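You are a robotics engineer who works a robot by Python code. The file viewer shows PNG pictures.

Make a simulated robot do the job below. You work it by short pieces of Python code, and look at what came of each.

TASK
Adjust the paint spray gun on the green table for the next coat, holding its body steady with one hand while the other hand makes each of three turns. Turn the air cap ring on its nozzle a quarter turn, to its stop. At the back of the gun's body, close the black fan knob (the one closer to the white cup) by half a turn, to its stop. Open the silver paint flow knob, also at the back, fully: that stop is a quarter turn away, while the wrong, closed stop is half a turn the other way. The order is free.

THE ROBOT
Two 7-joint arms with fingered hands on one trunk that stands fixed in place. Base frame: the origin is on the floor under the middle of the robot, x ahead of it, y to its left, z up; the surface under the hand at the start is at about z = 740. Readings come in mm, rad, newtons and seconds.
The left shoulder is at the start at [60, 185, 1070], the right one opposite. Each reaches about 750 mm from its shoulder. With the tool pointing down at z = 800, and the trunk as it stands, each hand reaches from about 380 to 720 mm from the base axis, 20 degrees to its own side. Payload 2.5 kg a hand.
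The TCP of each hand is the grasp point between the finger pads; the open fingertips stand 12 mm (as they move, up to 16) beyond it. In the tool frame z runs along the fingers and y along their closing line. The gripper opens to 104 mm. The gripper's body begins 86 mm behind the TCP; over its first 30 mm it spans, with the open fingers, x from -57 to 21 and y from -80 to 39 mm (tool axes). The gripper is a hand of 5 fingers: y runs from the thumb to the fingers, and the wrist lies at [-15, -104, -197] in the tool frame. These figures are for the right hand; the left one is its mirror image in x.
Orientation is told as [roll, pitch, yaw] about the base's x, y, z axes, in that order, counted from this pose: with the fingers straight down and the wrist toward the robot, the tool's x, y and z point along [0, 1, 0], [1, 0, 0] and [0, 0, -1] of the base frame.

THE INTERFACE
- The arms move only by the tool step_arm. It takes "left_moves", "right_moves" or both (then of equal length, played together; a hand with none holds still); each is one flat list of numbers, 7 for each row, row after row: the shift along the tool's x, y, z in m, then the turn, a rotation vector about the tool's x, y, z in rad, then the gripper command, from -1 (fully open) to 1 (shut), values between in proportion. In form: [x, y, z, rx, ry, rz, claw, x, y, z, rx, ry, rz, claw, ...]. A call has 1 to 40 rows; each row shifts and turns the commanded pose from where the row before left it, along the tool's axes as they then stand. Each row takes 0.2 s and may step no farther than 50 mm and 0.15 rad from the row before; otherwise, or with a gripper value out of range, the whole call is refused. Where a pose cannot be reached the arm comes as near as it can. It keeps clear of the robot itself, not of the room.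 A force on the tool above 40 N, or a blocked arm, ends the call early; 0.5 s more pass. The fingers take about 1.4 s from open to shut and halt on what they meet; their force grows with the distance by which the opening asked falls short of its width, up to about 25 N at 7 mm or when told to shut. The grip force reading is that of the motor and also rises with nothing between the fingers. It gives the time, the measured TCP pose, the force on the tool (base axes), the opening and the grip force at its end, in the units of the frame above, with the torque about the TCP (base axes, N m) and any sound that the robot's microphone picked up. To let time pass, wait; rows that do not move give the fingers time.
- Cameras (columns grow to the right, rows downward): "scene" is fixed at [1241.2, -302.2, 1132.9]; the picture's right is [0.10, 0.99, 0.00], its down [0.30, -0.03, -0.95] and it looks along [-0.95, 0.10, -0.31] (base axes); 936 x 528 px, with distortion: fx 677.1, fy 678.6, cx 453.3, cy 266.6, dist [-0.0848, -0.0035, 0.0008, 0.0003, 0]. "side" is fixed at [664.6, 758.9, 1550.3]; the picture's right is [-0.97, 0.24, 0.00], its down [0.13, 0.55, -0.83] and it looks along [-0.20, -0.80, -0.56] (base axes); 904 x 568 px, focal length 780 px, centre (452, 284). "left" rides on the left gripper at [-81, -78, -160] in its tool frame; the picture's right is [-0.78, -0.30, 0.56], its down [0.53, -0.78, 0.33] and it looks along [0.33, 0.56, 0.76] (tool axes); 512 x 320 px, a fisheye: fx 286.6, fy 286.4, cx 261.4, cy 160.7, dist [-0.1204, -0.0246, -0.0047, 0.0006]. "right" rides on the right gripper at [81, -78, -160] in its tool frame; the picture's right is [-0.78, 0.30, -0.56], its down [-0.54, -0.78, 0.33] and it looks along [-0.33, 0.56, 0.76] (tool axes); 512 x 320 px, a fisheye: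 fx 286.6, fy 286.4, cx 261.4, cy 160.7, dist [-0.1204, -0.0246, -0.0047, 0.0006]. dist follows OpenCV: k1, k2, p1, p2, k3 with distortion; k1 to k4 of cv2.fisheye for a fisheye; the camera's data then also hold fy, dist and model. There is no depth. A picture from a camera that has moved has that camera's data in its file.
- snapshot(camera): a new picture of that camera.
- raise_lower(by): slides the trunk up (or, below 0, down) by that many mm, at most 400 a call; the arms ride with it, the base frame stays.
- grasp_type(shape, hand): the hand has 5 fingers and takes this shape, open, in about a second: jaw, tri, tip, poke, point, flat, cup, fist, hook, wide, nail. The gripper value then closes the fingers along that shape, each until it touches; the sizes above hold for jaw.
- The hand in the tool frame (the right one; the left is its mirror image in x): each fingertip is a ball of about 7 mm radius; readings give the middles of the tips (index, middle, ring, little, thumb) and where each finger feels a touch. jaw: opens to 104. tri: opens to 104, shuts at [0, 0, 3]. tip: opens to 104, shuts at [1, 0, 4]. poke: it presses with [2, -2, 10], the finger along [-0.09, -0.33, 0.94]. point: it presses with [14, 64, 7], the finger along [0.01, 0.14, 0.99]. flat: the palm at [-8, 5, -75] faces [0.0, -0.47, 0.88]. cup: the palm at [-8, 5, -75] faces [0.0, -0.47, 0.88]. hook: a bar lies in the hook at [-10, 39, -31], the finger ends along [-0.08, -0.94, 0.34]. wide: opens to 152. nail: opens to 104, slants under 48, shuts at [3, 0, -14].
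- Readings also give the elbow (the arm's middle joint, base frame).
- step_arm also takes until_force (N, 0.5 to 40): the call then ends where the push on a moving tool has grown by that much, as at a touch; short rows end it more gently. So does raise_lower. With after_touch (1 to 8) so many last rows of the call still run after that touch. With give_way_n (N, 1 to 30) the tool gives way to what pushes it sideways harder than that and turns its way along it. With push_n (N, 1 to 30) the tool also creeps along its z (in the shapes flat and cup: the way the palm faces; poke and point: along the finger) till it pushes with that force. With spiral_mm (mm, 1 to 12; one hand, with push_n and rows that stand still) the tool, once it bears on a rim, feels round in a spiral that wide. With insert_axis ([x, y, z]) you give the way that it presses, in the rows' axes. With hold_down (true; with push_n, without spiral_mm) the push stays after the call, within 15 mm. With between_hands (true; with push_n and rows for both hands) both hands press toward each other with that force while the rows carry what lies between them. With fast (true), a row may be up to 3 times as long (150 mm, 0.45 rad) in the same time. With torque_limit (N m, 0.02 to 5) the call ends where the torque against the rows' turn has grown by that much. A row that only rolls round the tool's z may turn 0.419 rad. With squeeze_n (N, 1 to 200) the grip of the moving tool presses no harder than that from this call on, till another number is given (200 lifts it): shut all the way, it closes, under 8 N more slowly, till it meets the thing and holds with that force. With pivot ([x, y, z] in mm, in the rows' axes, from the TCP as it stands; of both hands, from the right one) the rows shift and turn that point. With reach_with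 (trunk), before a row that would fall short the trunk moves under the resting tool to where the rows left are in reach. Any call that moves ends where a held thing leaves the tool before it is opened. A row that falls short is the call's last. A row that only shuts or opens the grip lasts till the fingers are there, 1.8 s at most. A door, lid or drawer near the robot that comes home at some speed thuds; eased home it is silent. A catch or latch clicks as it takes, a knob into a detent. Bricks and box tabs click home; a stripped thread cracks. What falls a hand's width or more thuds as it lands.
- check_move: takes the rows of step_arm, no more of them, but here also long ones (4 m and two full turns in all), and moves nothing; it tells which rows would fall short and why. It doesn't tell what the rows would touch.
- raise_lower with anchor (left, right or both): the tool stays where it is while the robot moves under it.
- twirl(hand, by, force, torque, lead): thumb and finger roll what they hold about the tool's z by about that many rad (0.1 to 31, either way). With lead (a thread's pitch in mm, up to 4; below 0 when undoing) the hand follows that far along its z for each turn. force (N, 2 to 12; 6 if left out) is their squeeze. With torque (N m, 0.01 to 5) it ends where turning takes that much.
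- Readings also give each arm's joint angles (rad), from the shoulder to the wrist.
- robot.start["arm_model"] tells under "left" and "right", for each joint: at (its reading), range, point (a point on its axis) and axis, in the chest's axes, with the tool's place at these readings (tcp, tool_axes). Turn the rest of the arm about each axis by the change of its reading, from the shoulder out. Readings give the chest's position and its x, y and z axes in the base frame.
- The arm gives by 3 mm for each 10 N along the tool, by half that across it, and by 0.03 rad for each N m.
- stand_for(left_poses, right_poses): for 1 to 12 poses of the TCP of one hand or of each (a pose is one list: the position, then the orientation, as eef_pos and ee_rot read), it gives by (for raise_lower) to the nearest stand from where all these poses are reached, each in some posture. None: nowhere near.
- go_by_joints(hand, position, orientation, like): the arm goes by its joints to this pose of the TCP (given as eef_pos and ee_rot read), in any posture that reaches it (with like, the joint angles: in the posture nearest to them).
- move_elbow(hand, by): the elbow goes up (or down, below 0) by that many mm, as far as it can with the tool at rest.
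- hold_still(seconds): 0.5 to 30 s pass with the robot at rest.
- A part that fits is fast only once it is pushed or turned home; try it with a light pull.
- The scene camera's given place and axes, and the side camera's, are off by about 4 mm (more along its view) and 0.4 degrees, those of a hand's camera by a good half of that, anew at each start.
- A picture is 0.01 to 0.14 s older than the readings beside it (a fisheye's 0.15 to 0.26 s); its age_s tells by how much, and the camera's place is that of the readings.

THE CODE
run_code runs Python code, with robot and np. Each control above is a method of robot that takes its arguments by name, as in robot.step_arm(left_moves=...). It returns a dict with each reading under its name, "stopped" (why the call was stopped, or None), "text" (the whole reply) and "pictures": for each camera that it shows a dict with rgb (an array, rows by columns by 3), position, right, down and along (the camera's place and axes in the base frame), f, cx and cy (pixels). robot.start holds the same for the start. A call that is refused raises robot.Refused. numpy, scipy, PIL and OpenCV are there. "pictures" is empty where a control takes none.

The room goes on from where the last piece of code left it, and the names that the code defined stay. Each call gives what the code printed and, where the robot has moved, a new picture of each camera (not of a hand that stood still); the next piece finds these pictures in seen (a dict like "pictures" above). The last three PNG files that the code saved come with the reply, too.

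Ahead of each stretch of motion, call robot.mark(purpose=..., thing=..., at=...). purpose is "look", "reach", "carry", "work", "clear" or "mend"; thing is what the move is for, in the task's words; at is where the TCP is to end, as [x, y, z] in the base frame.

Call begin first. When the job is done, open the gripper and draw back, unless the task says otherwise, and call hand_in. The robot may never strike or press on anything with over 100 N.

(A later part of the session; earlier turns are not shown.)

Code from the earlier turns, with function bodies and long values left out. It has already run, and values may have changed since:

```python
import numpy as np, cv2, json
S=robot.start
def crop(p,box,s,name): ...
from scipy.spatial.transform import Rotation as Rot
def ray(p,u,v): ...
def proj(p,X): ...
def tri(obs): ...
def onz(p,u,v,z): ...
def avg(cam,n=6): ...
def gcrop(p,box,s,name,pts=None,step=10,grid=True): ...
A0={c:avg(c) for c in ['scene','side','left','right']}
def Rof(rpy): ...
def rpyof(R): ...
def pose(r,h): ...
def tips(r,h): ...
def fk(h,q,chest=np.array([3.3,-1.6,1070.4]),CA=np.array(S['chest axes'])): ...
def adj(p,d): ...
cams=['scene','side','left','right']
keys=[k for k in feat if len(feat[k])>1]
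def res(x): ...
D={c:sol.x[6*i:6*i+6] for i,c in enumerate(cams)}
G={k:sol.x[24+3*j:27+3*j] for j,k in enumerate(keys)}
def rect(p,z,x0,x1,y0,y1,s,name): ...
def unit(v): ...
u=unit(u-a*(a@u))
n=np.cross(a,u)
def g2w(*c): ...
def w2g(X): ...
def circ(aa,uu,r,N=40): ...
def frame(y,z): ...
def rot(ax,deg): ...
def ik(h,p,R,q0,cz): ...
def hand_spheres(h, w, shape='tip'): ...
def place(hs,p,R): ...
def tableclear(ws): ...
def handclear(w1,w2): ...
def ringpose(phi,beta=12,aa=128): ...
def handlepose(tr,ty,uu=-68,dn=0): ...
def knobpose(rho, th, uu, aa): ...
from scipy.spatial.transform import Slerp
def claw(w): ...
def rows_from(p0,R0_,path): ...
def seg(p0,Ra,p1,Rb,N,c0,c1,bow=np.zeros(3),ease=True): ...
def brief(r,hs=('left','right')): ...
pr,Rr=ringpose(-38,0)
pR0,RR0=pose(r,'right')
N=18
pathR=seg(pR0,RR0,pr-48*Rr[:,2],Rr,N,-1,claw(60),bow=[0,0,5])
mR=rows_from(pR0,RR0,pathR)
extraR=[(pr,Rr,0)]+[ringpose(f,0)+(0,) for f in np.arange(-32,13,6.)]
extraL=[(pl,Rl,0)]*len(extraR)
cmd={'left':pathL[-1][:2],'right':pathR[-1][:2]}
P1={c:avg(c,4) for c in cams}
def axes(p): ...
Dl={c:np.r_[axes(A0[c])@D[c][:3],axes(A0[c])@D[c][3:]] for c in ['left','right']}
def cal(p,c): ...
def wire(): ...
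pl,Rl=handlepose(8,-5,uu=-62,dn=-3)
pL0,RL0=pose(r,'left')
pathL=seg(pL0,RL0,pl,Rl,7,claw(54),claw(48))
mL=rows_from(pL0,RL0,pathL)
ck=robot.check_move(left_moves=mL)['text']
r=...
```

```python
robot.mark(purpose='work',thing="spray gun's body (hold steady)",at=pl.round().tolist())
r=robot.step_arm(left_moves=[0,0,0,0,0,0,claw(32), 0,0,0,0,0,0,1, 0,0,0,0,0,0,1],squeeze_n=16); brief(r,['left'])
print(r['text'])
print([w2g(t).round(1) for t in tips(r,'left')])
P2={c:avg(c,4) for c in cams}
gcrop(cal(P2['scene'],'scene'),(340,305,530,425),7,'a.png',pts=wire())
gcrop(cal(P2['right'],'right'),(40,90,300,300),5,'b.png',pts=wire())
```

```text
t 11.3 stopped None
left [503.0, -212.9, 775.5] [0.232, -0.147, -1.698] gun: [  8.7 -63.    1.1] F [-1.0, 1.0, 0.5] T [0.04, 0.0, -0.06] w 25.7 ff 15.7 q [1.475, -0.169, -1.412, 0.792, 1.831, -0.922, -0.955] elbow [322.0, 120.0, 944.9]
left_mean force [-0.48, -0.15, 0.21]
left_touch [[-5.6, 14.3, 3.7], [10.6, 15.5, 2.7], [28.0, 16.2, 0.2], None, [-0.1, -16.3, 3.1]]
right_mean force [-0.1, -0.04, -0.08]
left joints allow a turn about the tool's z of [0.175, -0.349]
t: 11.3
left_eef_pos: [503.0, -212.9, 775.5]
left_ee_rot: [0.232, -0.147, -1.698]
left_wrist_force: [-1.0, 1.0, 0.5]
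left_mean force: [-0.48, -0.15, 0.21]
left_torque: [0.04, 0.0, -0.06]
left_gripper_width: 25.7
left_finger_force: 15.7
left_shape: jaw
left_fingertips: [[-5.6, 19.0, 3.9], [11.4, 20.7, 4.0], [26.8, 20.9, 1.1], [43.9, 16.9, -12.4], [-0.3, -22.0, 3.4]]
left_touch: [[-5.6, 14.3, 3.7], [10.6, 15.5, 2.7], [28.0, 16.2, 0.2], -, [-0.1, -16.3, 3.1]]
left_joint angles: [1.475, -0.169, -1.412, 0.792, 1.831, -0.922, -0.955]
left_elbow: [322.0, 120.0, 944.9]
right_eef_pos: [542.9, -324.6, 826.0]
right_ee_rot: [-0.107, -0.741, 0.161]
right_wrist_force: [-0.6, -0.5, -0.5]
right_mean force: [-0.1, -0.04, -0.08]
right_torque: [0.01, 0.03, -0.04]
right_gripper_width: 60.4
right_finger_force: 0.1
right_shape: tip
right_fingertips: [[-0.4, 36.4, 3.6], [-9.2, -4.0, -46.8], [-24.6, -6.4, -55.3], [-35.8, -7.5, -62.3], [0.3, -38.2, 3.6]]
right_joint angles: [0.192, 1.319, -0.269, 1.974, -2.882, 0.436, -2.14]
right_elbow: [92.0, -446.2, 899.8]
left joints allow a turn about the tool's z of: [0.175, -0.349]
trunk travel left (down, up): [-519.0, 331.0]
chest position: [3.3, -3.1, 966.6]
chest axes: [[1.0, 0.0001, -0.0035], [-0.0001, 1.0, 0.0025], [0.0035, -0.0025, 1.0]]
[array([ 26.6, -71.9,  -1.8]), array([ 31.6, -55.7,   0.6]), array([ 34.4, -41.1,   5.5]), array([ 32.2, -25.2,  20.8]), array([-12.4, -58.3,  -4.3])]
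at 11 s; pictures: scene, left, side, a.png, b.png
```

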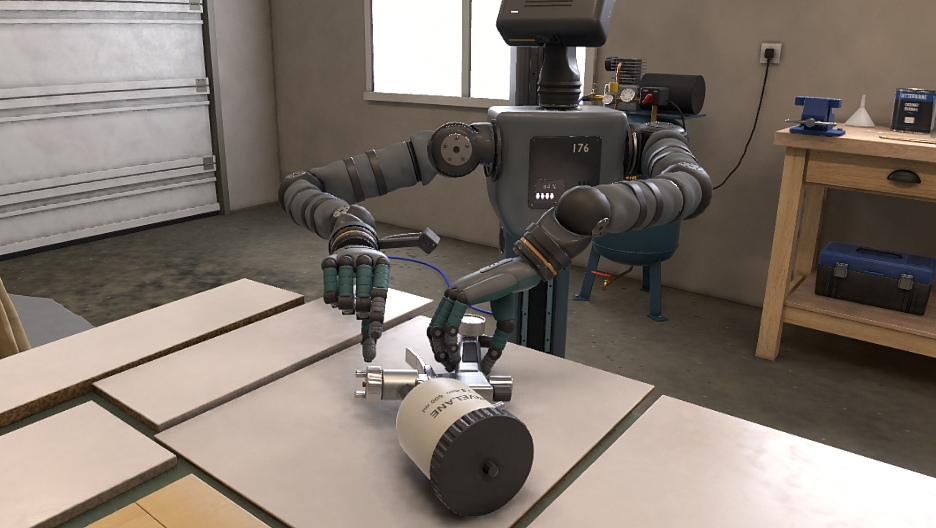

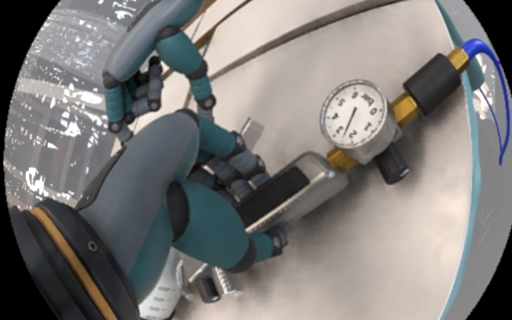

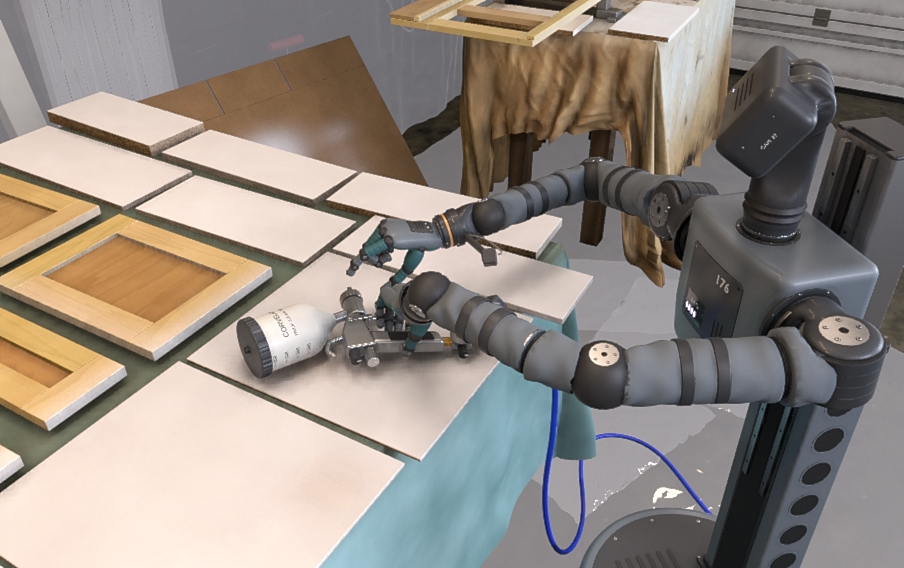

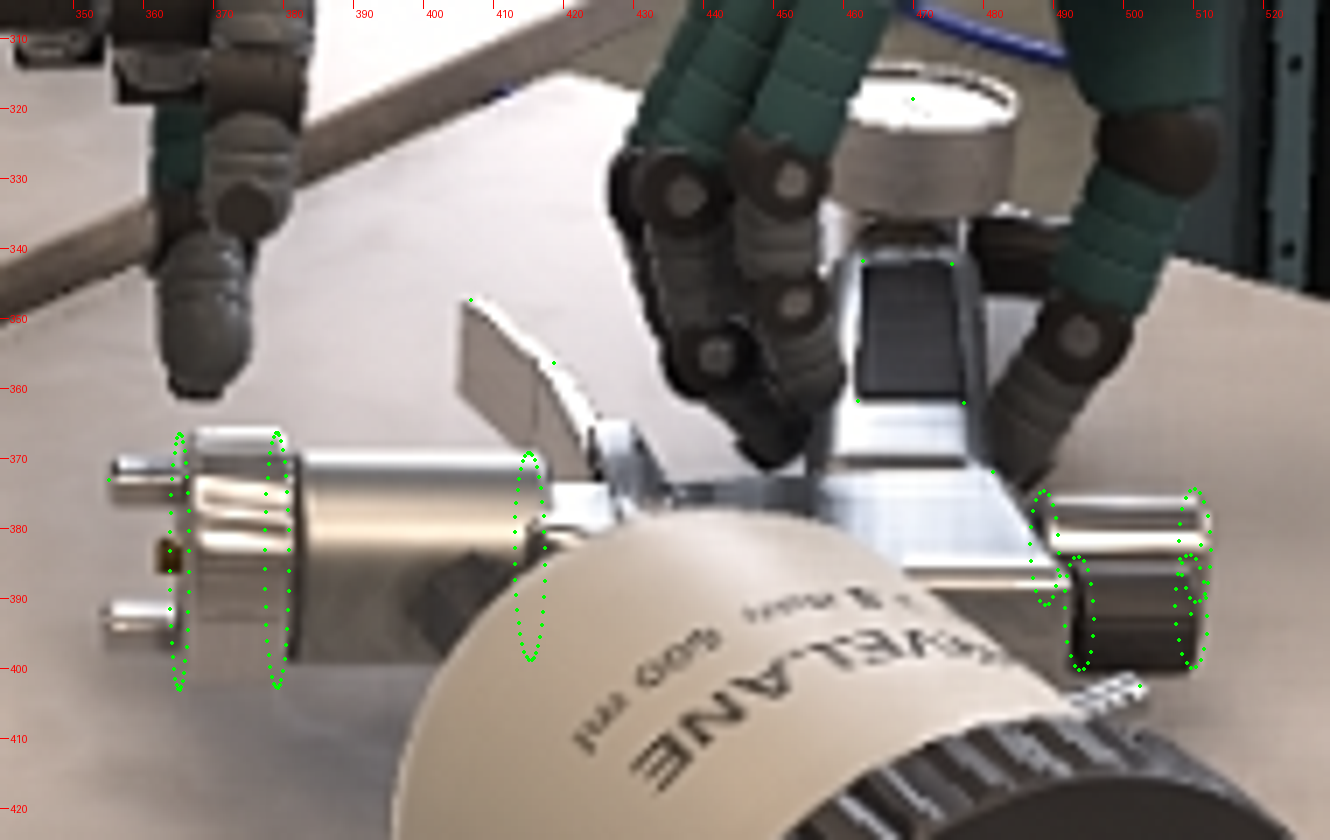

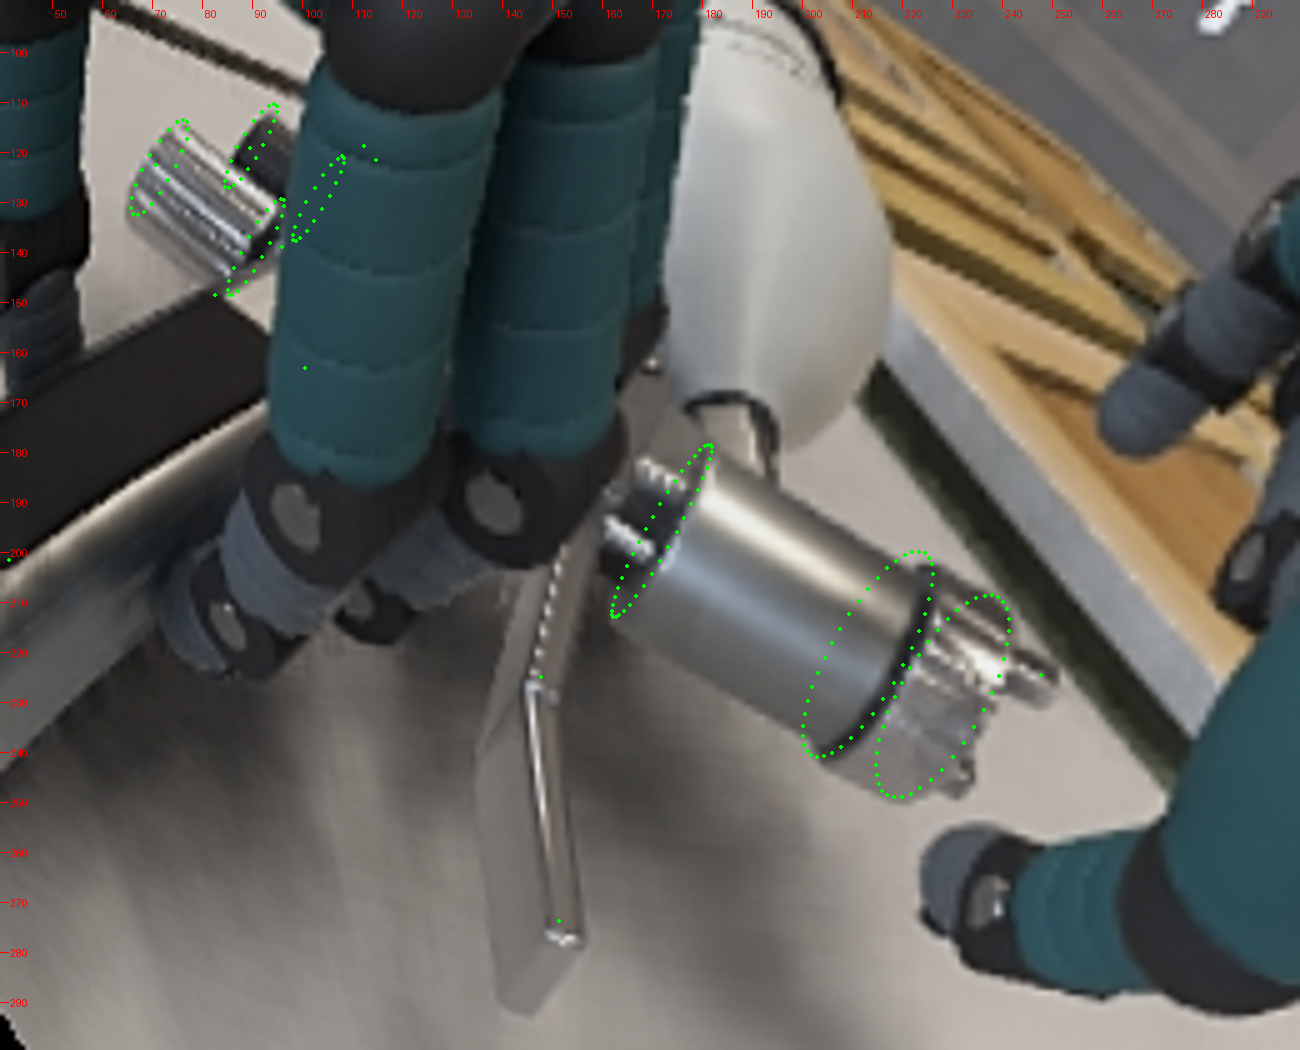

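```python
AR=127.3
pr,Rr=ringpose(-38,0,AR); pR0,RR0=pose(r,'right')
pathR=seg(pR0,RR0,pr,Rr,7,claw(60),claw(52))
mR=rows_from(pR0,RR0,pathR)
ck=robot.check_move(right_moves=rows_from(pR0,RR0,pathR+[ringpose(f,0,AR)+(0,) for f in np.arange(-32,13,6.)]))['text']; print(ck)
if ck.startswith('every row'):
    robot.mark(purpose='reach',thing='air cap ring',at=pr.round().tolist())
    r=robot.step_arm(right_moves=mR); brief(r)
    print(pr.round(1),rpyof(Rr).round(3),[w2g(t).round(1) for t in tips(r,'right')])
    P3={c:avg(c,3) for c in ['scene','right']}
    gcrop(cal(P3['scene'],'scene'),(330,325,450,425),9,'a.png',pts=wire())
    gcrop(cal(P3['right'],'right'),(160,120,340,300),6,'b.png',pts=wire())
```

```text
every row is in reach
right fingertips at the last pose, as now bent (base frame): [[610.0, -322.0, 784.0], [576.0, -330.0, 839.0], [575.0, -345.0, 848.0], [575.0, -356.0, 856.0], [537.0, -328.0, 791.0]]
t 13.2 stopped None
left [503.0, -213.0, 775.6] [0.232, -0.147, -1.698] gun: [  8.8 -63.    1.2] F [-0.9, 0.9, 0.3] T [0.02, -0.05, -0.08] w 25.4 ff 16.0 q [1.48, -0.169, -1.41, 0.794, 1.831, -0.923, -0.951] elbow [322.6, 120.9, 942.3]
right [573.1, -323.3, 790.6] [-0.097, -0.742, 0.155] gun: [125.7  -2.7   2.7] F [-0.5, -0.3, -0.1] T [0.0, -0.01, -0.01] w 51.3 ff 0.0 q [0.312, 1.11, -0.342, 1.806, -2.8, 0.4, -2.403] elbow [119.2, -423.1, 850.6]
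left_touch [[-6.1, 14.1, 3.4], [11.5, 15.2, 3.4], [27.8, 15.6, -0.8], None, [0.0, -17.0, 2.3]]
right joints allow a turn about the tool's z of [0.175, -0.175]
[ 574.1 -324.8  790.5] [-0.101 -0.741  0.157] [array([125.6,  25.6,  19.7]), array([135.6, -35.4,  37.5]), array([150.5, -43. ,  42.2]), array([161.6, -47. ,  47. ]), array([124.8, -27.3, -20.7])]
at 13 s; pictures: scene, right, side, a.png, b.png
```

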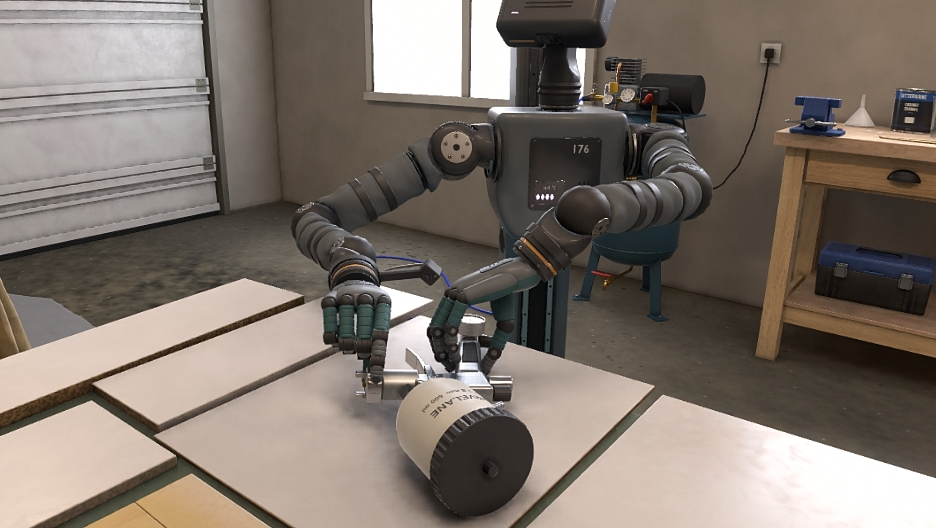

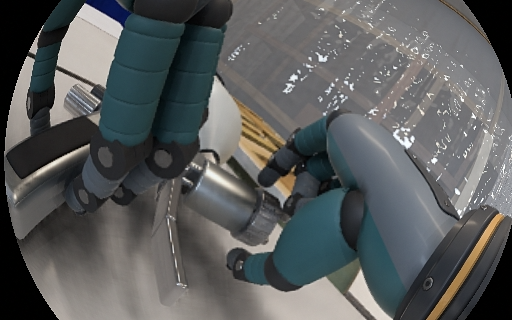

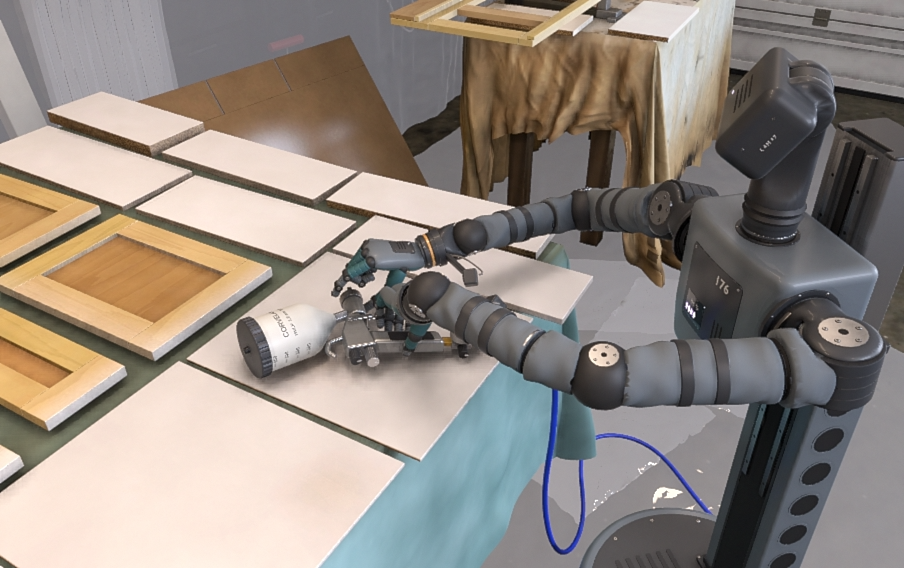

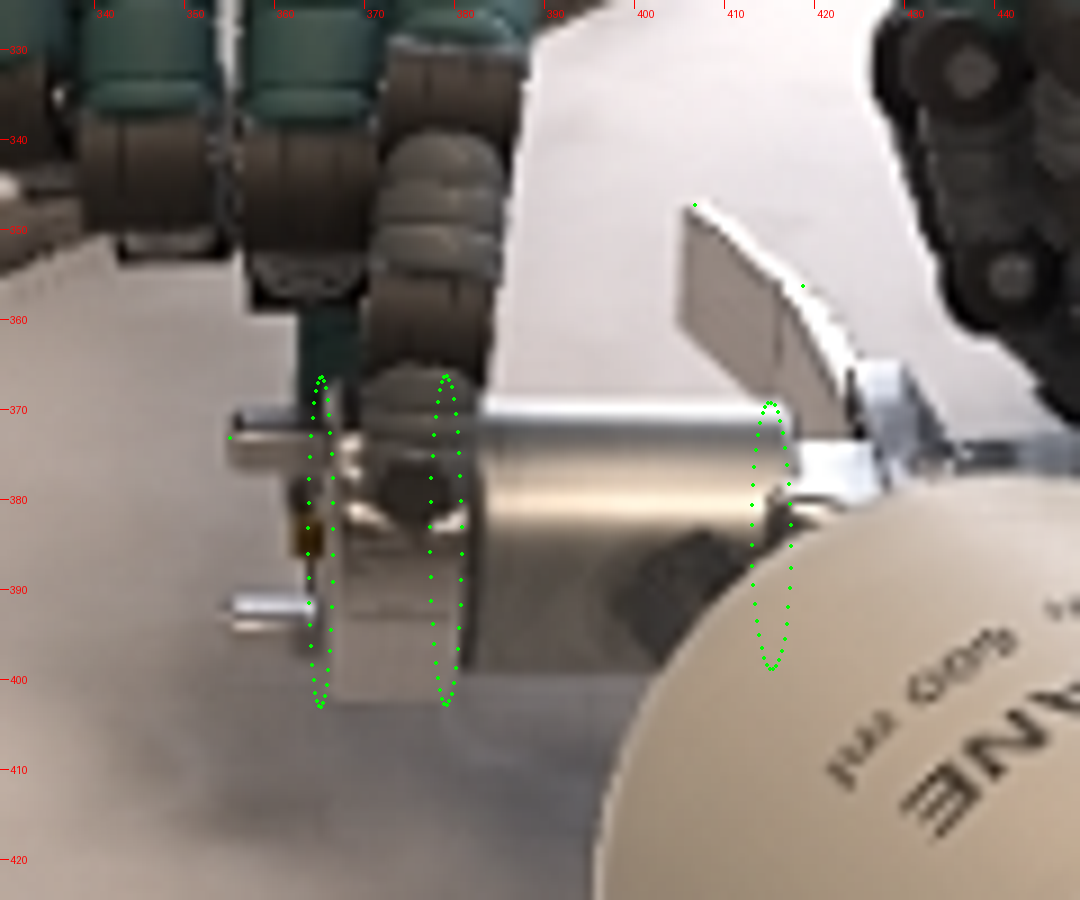

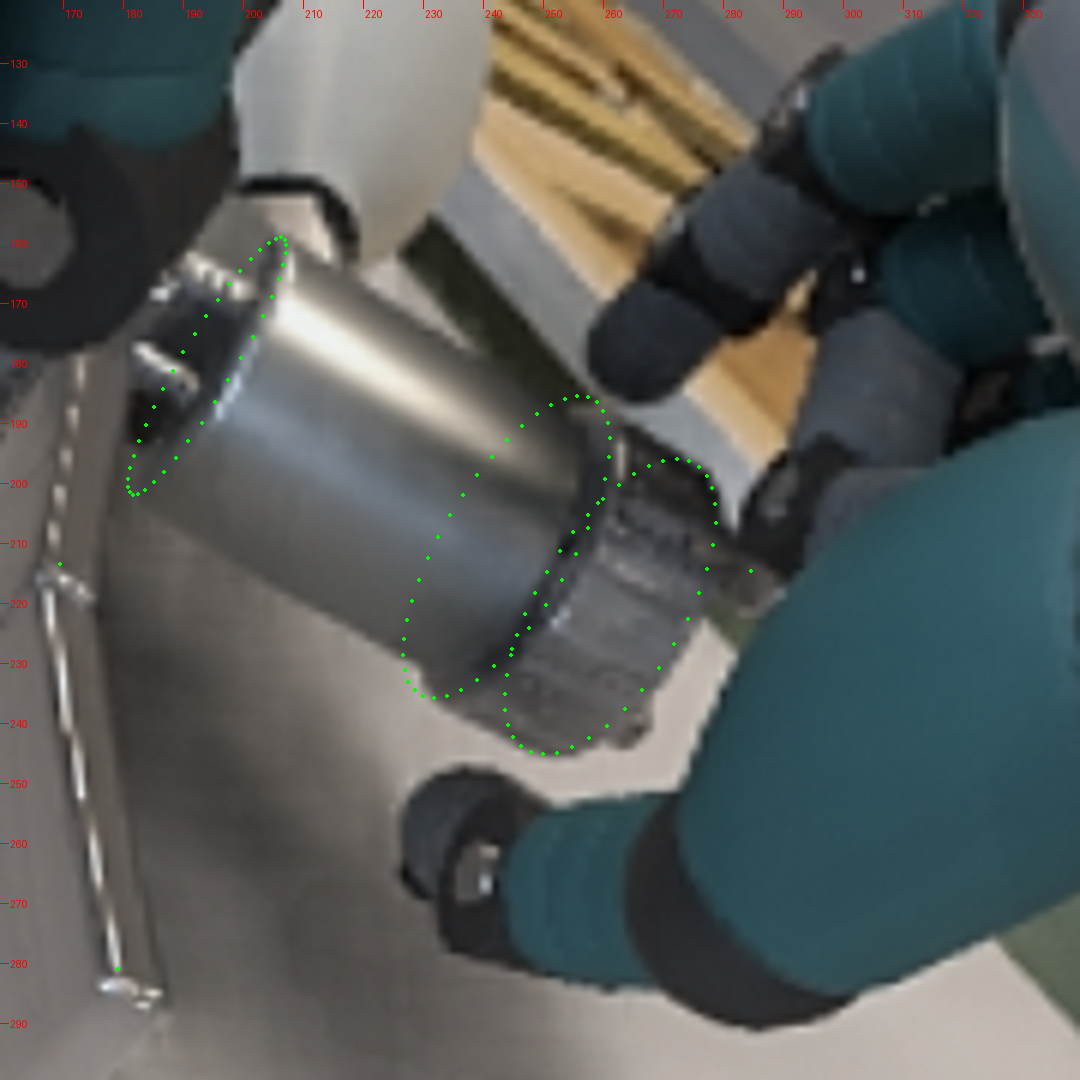

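```python
robot.mark(purpose='work',thing='air cap ring',at=pr.round().tolist())
r=robot.step_arm(right_moves=[-0.002,0,0.0008,0,0,0,claw(45), 0,0,0,0,0,0,1, 0,0,0,0,0,0,1],squeeze_n=14); brief(r,['right'])
print(r['right_fingertips'],[w2g(t).round(1) for t in tips(r,'right')[[0,4]]])
```

```text
t 15.2 stopped None
right [573.1, -327.4, 789.3] [-0.097, -0.744, 0.154] gun: [129.7  -3.2   1.1] F [1.8, -0.1, -0.9] T [-0.02, -0.01, -0.03] w 32.0 ff 13.8 q [0.311, 1.115, -0.344, 1.796, -2.794, 0.386, -2.403] elbow [114.2, -425.6, 848.0]
left_mean force [-1.02, 0.94, 0.64]
left_touch [[-6.4, 13.9, 3.5], [10.9, 15.2, 3.9], [27.2, 16.2, -0.6], None, [0.0, -16.2, 3.3]]
right_mean force [1.62, -0.42, 0.13]
right_touch [[-0.1, 19.4, 3.2], None, None, None, [-0.1, -19.1, 2.6]]
right joints allow a turn about the tool's z of [0.175, -0.175]
[[0.7, 22.9, 4.0], [-9.1, -3.9, -54.0], [-24.4, -6.9, -62.0], [-35.3, -7.2, -67.4], [-0.2, -23.9, 3.3]] [array([129.1,  17.3,  12.1]), array([129.8, -19.9, -16.2])]
at 15 s; pictures: scene, right, side
```

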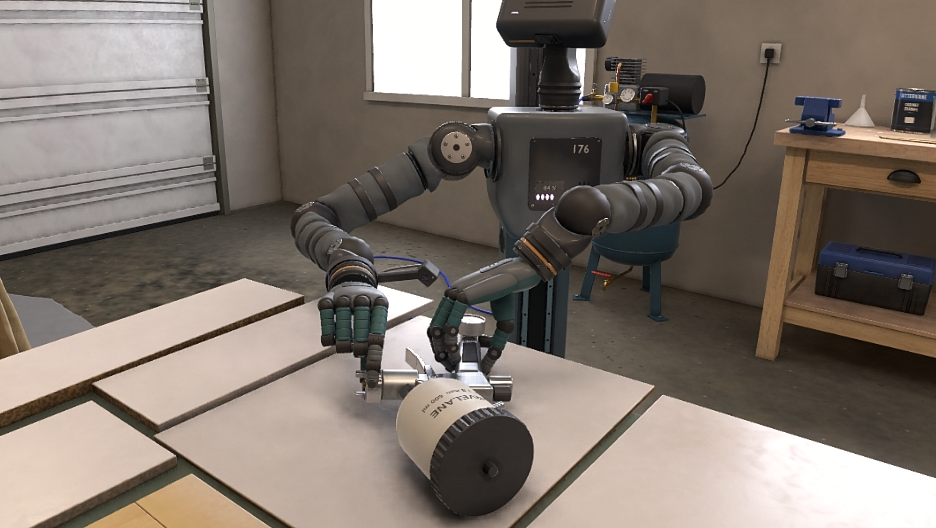

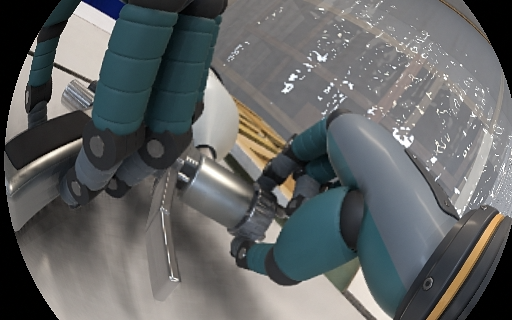

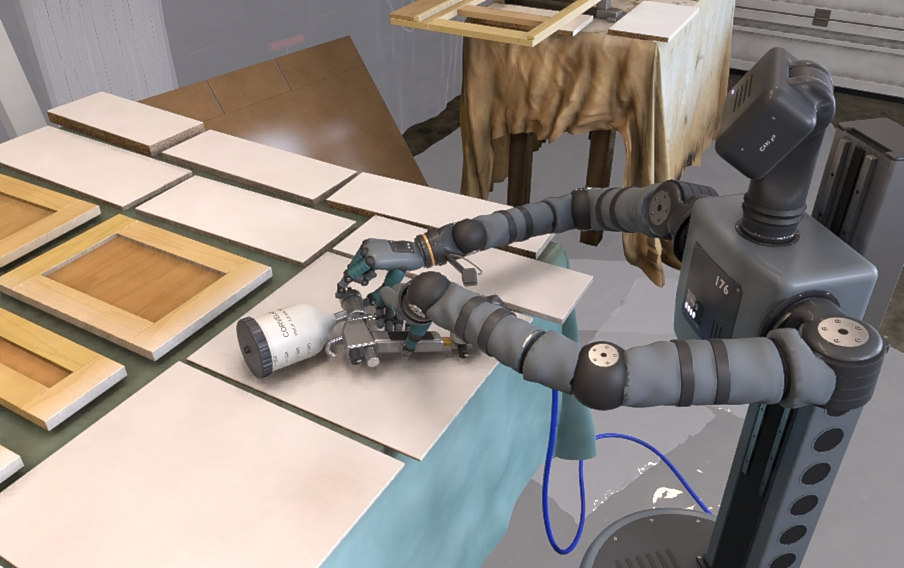

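```python
def phi_of(r):
    z=pose(r,'right')[1][:,2]; return np.degrees(np.arctan2(-(z@u),-(z@n)))
print(phi_of(r))
r=robot.step_arm(right_moves=[0,0,0,0.04,0,0,1]*21,pivot=[0,0,3],torque_limit=0.25); brief(r)
print('phi',phi_of(r), r['right_fingertips'])
P4={c:avg(c,3) for c in ['scene','right']}
gcrop(cal(P4['scene'],'scene'),(330,325,450,425),9,'a.png',pts=wire())
gcrop(cal(P4['right'],'right'),(160,120,340,300),6,'b.png',pts=wire())
```

```text
-38.149845112339534
t 18.5 stopped stopped in row 8 (right hand): the torque grew by the amount asked; the commanded pose is now the measured one
left [503.1, -213.0, 775.6] [0.232, -0.147, -1.698] gun: [  8.8 -62.9   1.1] F [-0.3, 0.9, 0.7] T [0.04, -0.01, -0.09] w 24.2 ff 15.5 q [1.48, -0.169, -1.41, 0.792, 1.831, -0.925, -0.951] elbow [322.6, 120.9, 942.3]
right [574.7, -326.7, 790.5] [-0.08, -0.483, 0.13] gun: [129.2  -1.4   2.2] F [-1.2, -0.3, -0.2] T [0.02, -0.14, 0.0] w 31.9 ff 13.4 q [0.702, 1.166, -0.632, 1.74, -2.36, 0.679, -2.669] elbow [147.7, -431.5, 884.2]
left_touch [[-6.4, 13.7, 3.9], [10.3, 15.1, 3.8], [27.9, 16.0, 0.1], None, [0.2, -16.1, 3.4]]
right_touch [[0.0, 18.3, 3.8], None, None, None, [-0.6, -19.5, 3.4]]
right joints allow a turn about the tool's z of [3.142, -0.175]
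stopped in row 8 (right hand) the torque grew by the amount asked; the commanded pose is now the measured one
phi -23.155413699650367 [[0.5, 21.9, 2.5], [-8.5, -2.4, -58.6], [-25.0, -4.0, -65.0], [-36.6, -5.6, -69.9], [-0.4, -25.2, 2.9]]
at 18 s; pictures: scene, right, side, a.png, b.png
```

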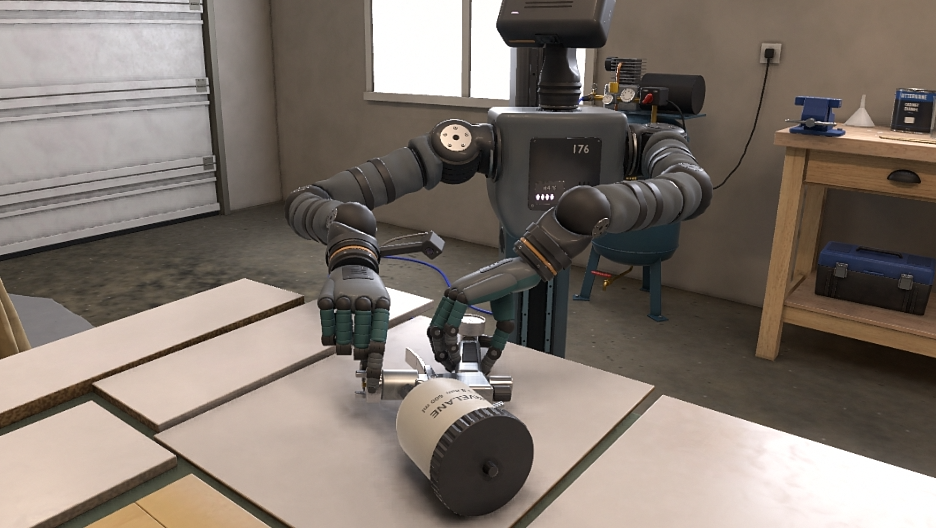

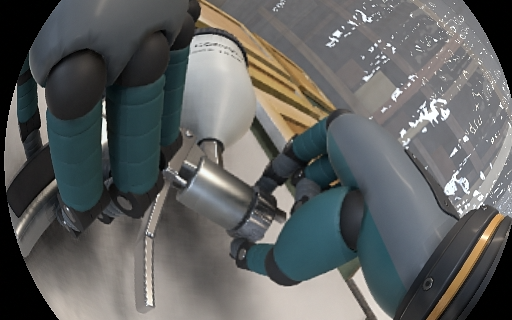

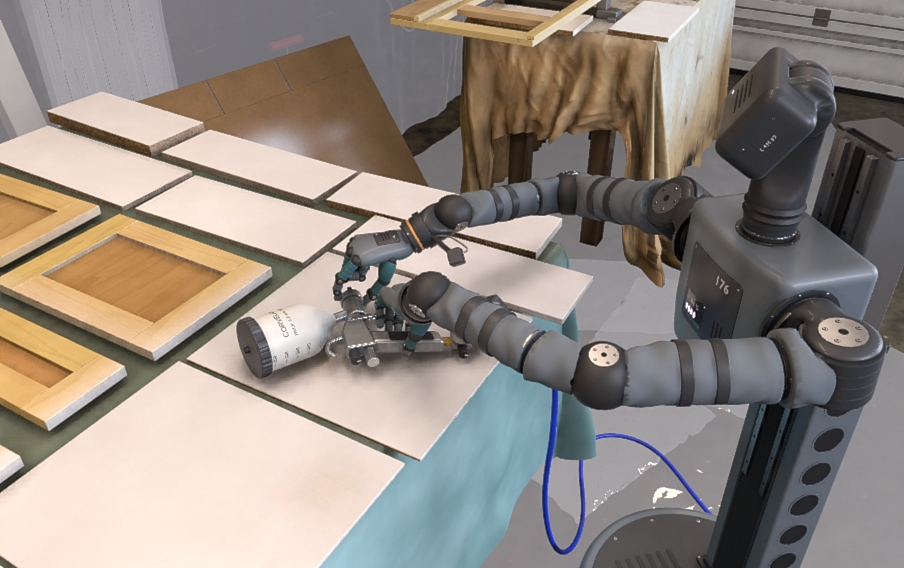

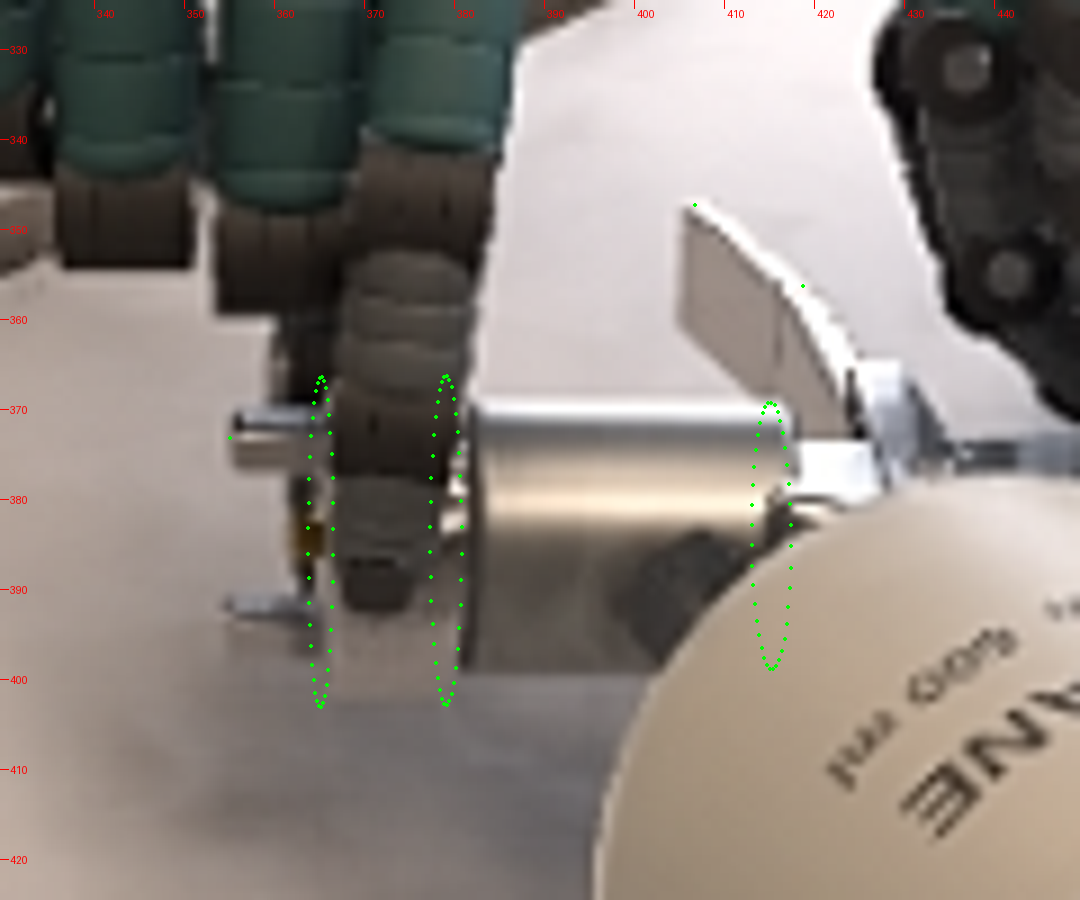

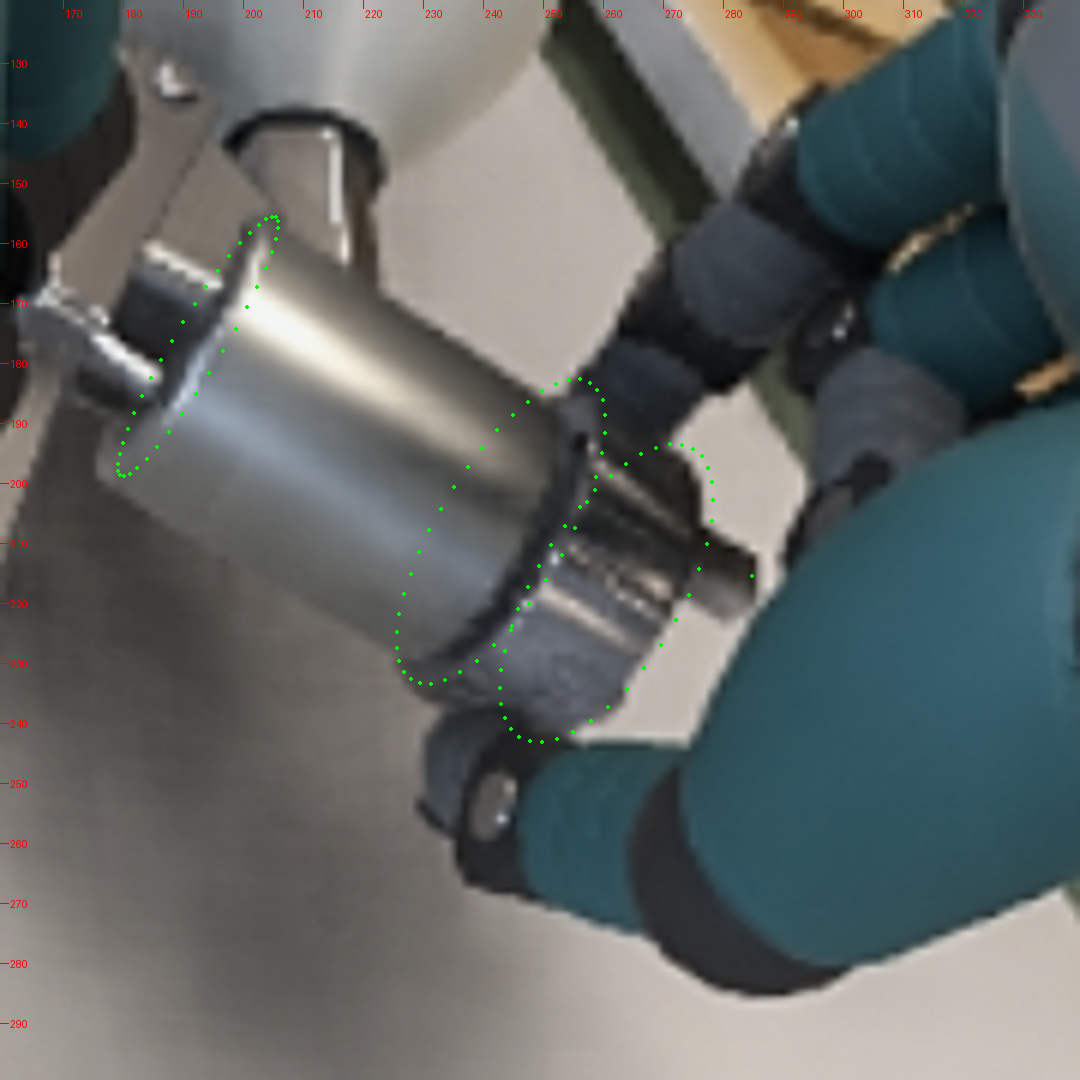

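```python
m=[0,0,0,-0.04,0,0,1]*10
print(robot.check_move(right_moves=m)['text'])
r=robot.step_arm(right_moves=m,pivot=[0,0,3],torque_limit=0.40); brief(r)
print('phi',phi_of(r), r['right_fingertips'])
P4={c:avg(c,3) for c in ['scene','right']}
gcrop(cal(P4['scene'],'scene'),(330,325,450,425),9,'a.png',pts=wire())
gcrop(cal(P4['right'],'right'),(160,120,340,300),6,'b.png',pts=wire())
```

```text
every row is in reach
right fingertips at the last pose, as now bent (base frame): [[591.0, -324.0, 806.0], [529.0, -337.0, 827.0], [524.0, -354.0, 830.0], [520.0, -366.0, 833.0], [562.0, -330.0, 769.0]]
t 20.8 stopped None
left [503.2, -213.0, 775.4] [0.23, -0.147, -1.697] gun: [  8.8 -62.8   0.9] F [-0.6, -0.4, 0.1] T [0.04, -0.02, -0.06] w 25.1 ff 15.8 q [1.478, -0.169, -1.41, 0.794, 1.831, -0.923, -0.949] elbow [322.6, 120.9, 942.3]
right [572.7, -327.3, 789.4] [-0.105, -0.879, 0.174] gun: [129.6  -3.5   1.3] F [1.1, 0.6, -0.5] T [0.0, 0.03, -0.02] w 32.4 ff 13.8 q [0.147, 0.96, -0.141, 1.773, -2.883, 0.241, -2.496] elbow [103.0, -404.8, 811.5]
left_touch [[-6.2, 15.5, 3.6], [11.1, 15.5, 2.5], [26.6, 15.5, -0.5], None, [-0.2, -15.6, 2.9]]
right_touch [[0.0, 19.0, 4.4], None, None, None, [0.1, -19.2, 2.9]]
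right joints allow a turn about the tool's z of [0.349, -0.349]
phi -45.92579158224623 [[0.2, 23.0, 3.4], [-8.5, -2.4, -58.6], [-25.0, -4.0, -65.0], [-36.6, -5.6, -69.9], [0.4, -23.8, 2.9]]
at 21 s; pictures: scene, right, side, a.png, b.png
```

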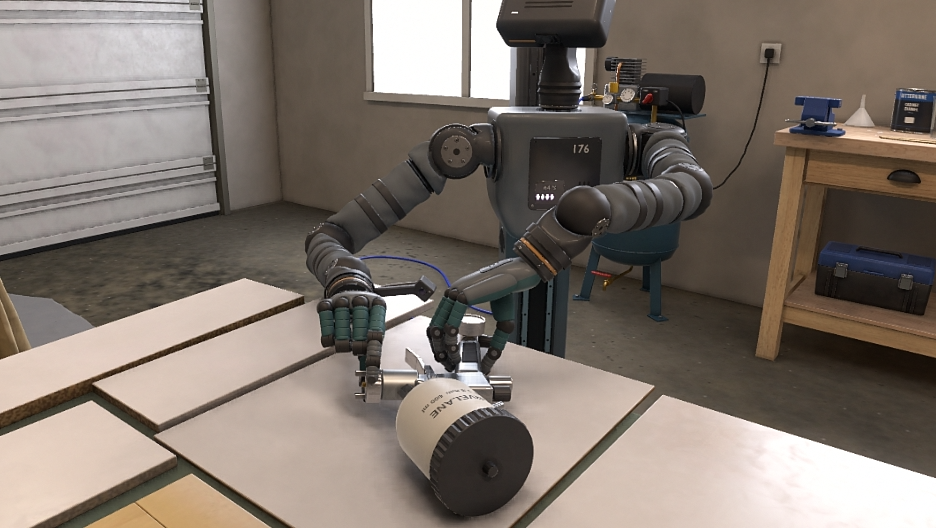

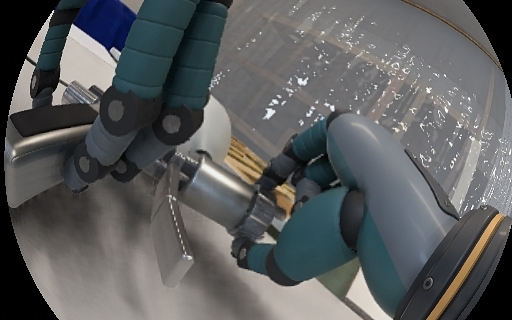

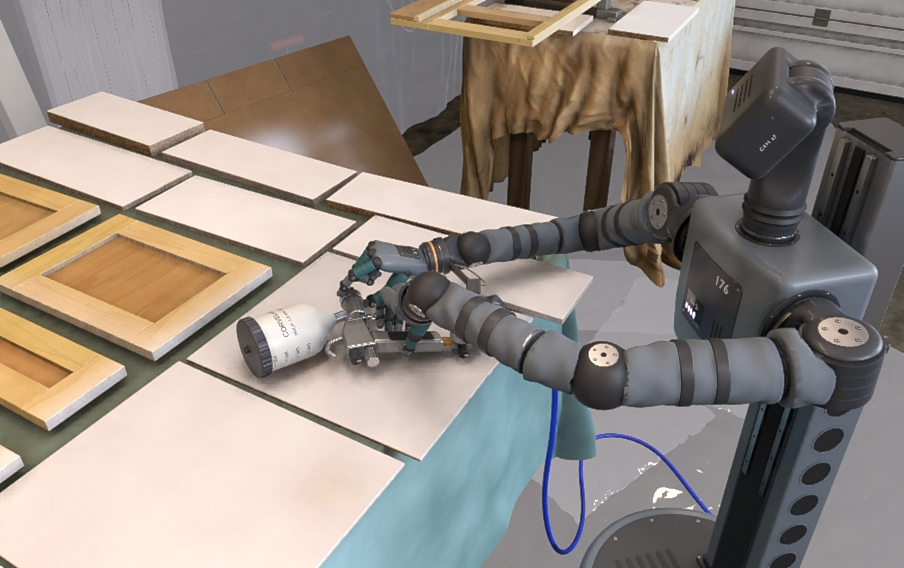

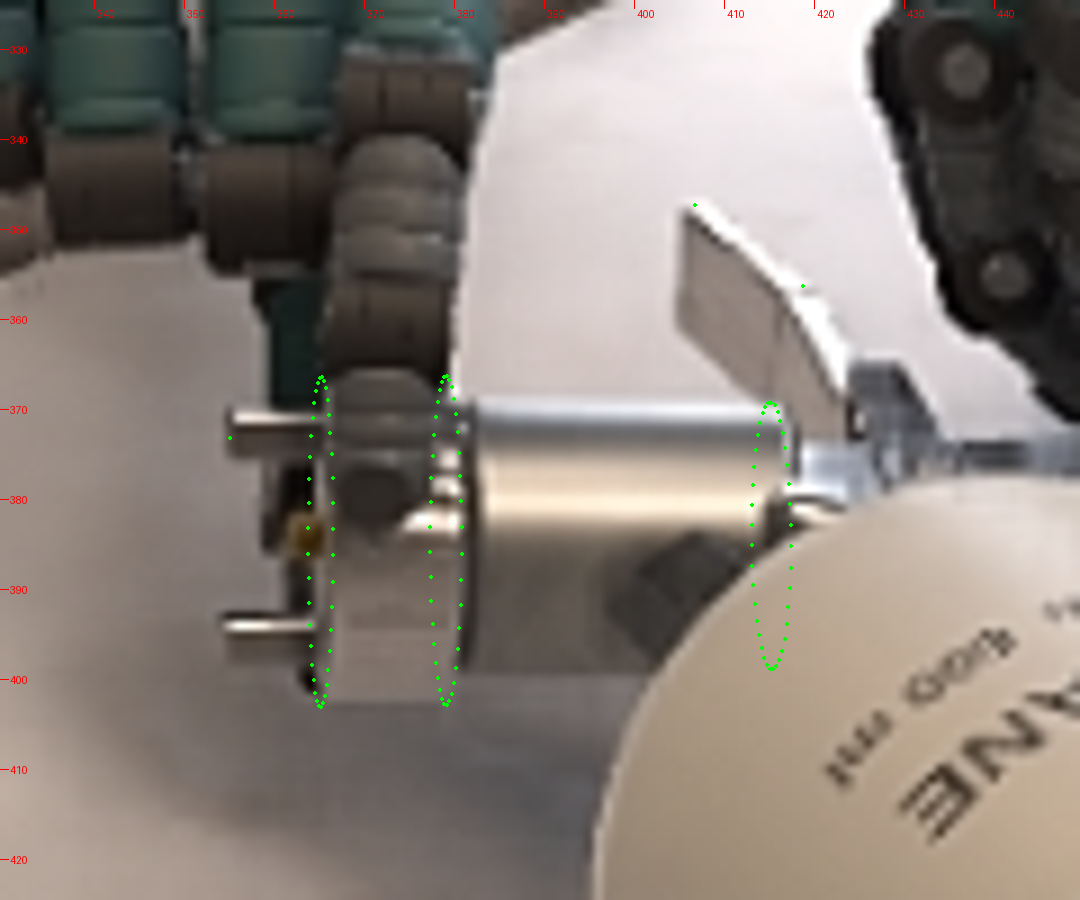

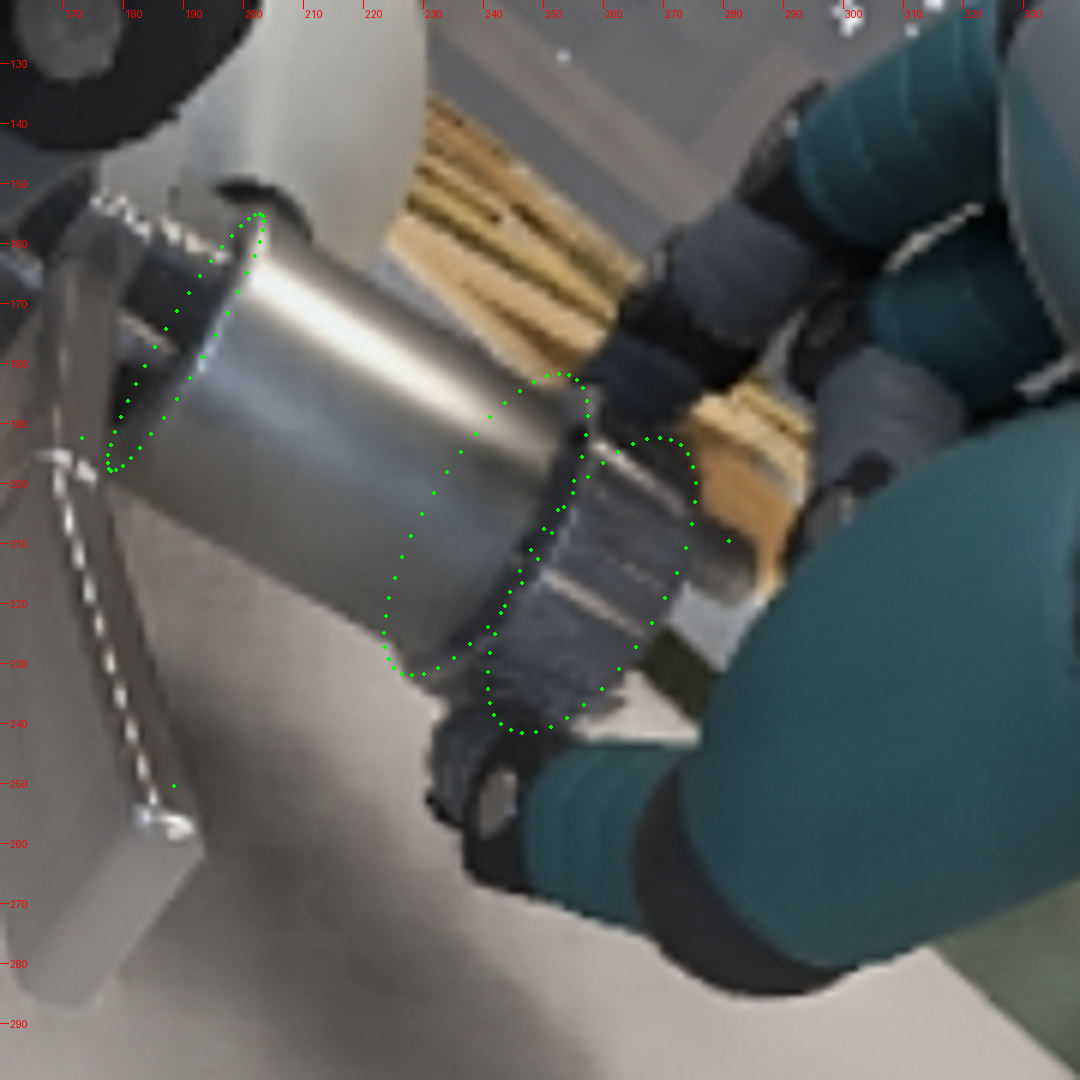

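```python
def ring_regrip(r,phi_to,N=9):
    p0,Ra=pose(r,'right'); f0=phi_of(r)
    path=[(p0,Ra,claw(50))]
    for s in np.linspace(0,1,N+1)[1:]:
        p,R=ringpose(f0+(phi_to-f0)*s,0,128); 
        p_0,R_0=ringpose(f0,0,128)
        path.append((p+(p0-p_0)*(1-s),R,claw(50)))
    return rows_from(p0,Ra,path)
m=ring_regrip(r,6)
ck=robot.check_move(right_moves=m)['text']; print(ck)
if ck.startswith('every row'):
    r=robot.step_arm(right_moves=m); brief(r,['right']); print('phi',phi_of(r),[w2g(t).round(1) for t in tips(r,'right')[[0,4]]])
    gcrop(cal(r['pictures']['right'],'right'),(160,120,340,300),6,'b.png',pts=wire())
```

```text
every row is in reach
right fingertips at the last pose, as now bent (base frame): [[601.0, -323.0, 787.0], [577.0, -329.0, 851.0], [577.0, -345.0, 859.0], [576.0, -356.0, 865.0], [554.0, -327.0, 789.0]]
t 24.2 stopped None
right [578.2, -324.8, 792.4] [-0.076, 0.024, 0.087] gun: [127.8   2.4   3.9] F [0.9, -0.3, -0.1] T [0.0, 0.0, 0.01] w 49.7 ff 0.1 q [1.159, 0.843, -0.737, 1.319, -2.168, 1.372, -3.002] elbow [240.9, -376.0, 901.3]
left_touch [[-5.9, 15.0, 4.7], [12.1, 14.5, 3.4], [27.3, 16.4, 0.3], None, [0.2, -16.4, 3.3]]
right joints allow a turn about the tool's z of [1.745, 0.0]
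phi 5.989420171818144 [array([128.1,  33. ,  -3.2]), array([128.2, -31.2,   5.2])]
Traceback (most recent call last):
  File "code21", line 14, in <module>
    gcrop(cal(r['pictures']['right'],'right'),(160,120,340,300),6,'b.png',pts=wire())
              ~~~~~~~~~~~~~^^^^^^^^^
KeyError: 'right'
at 24 s; pictures: scene, right, side
```

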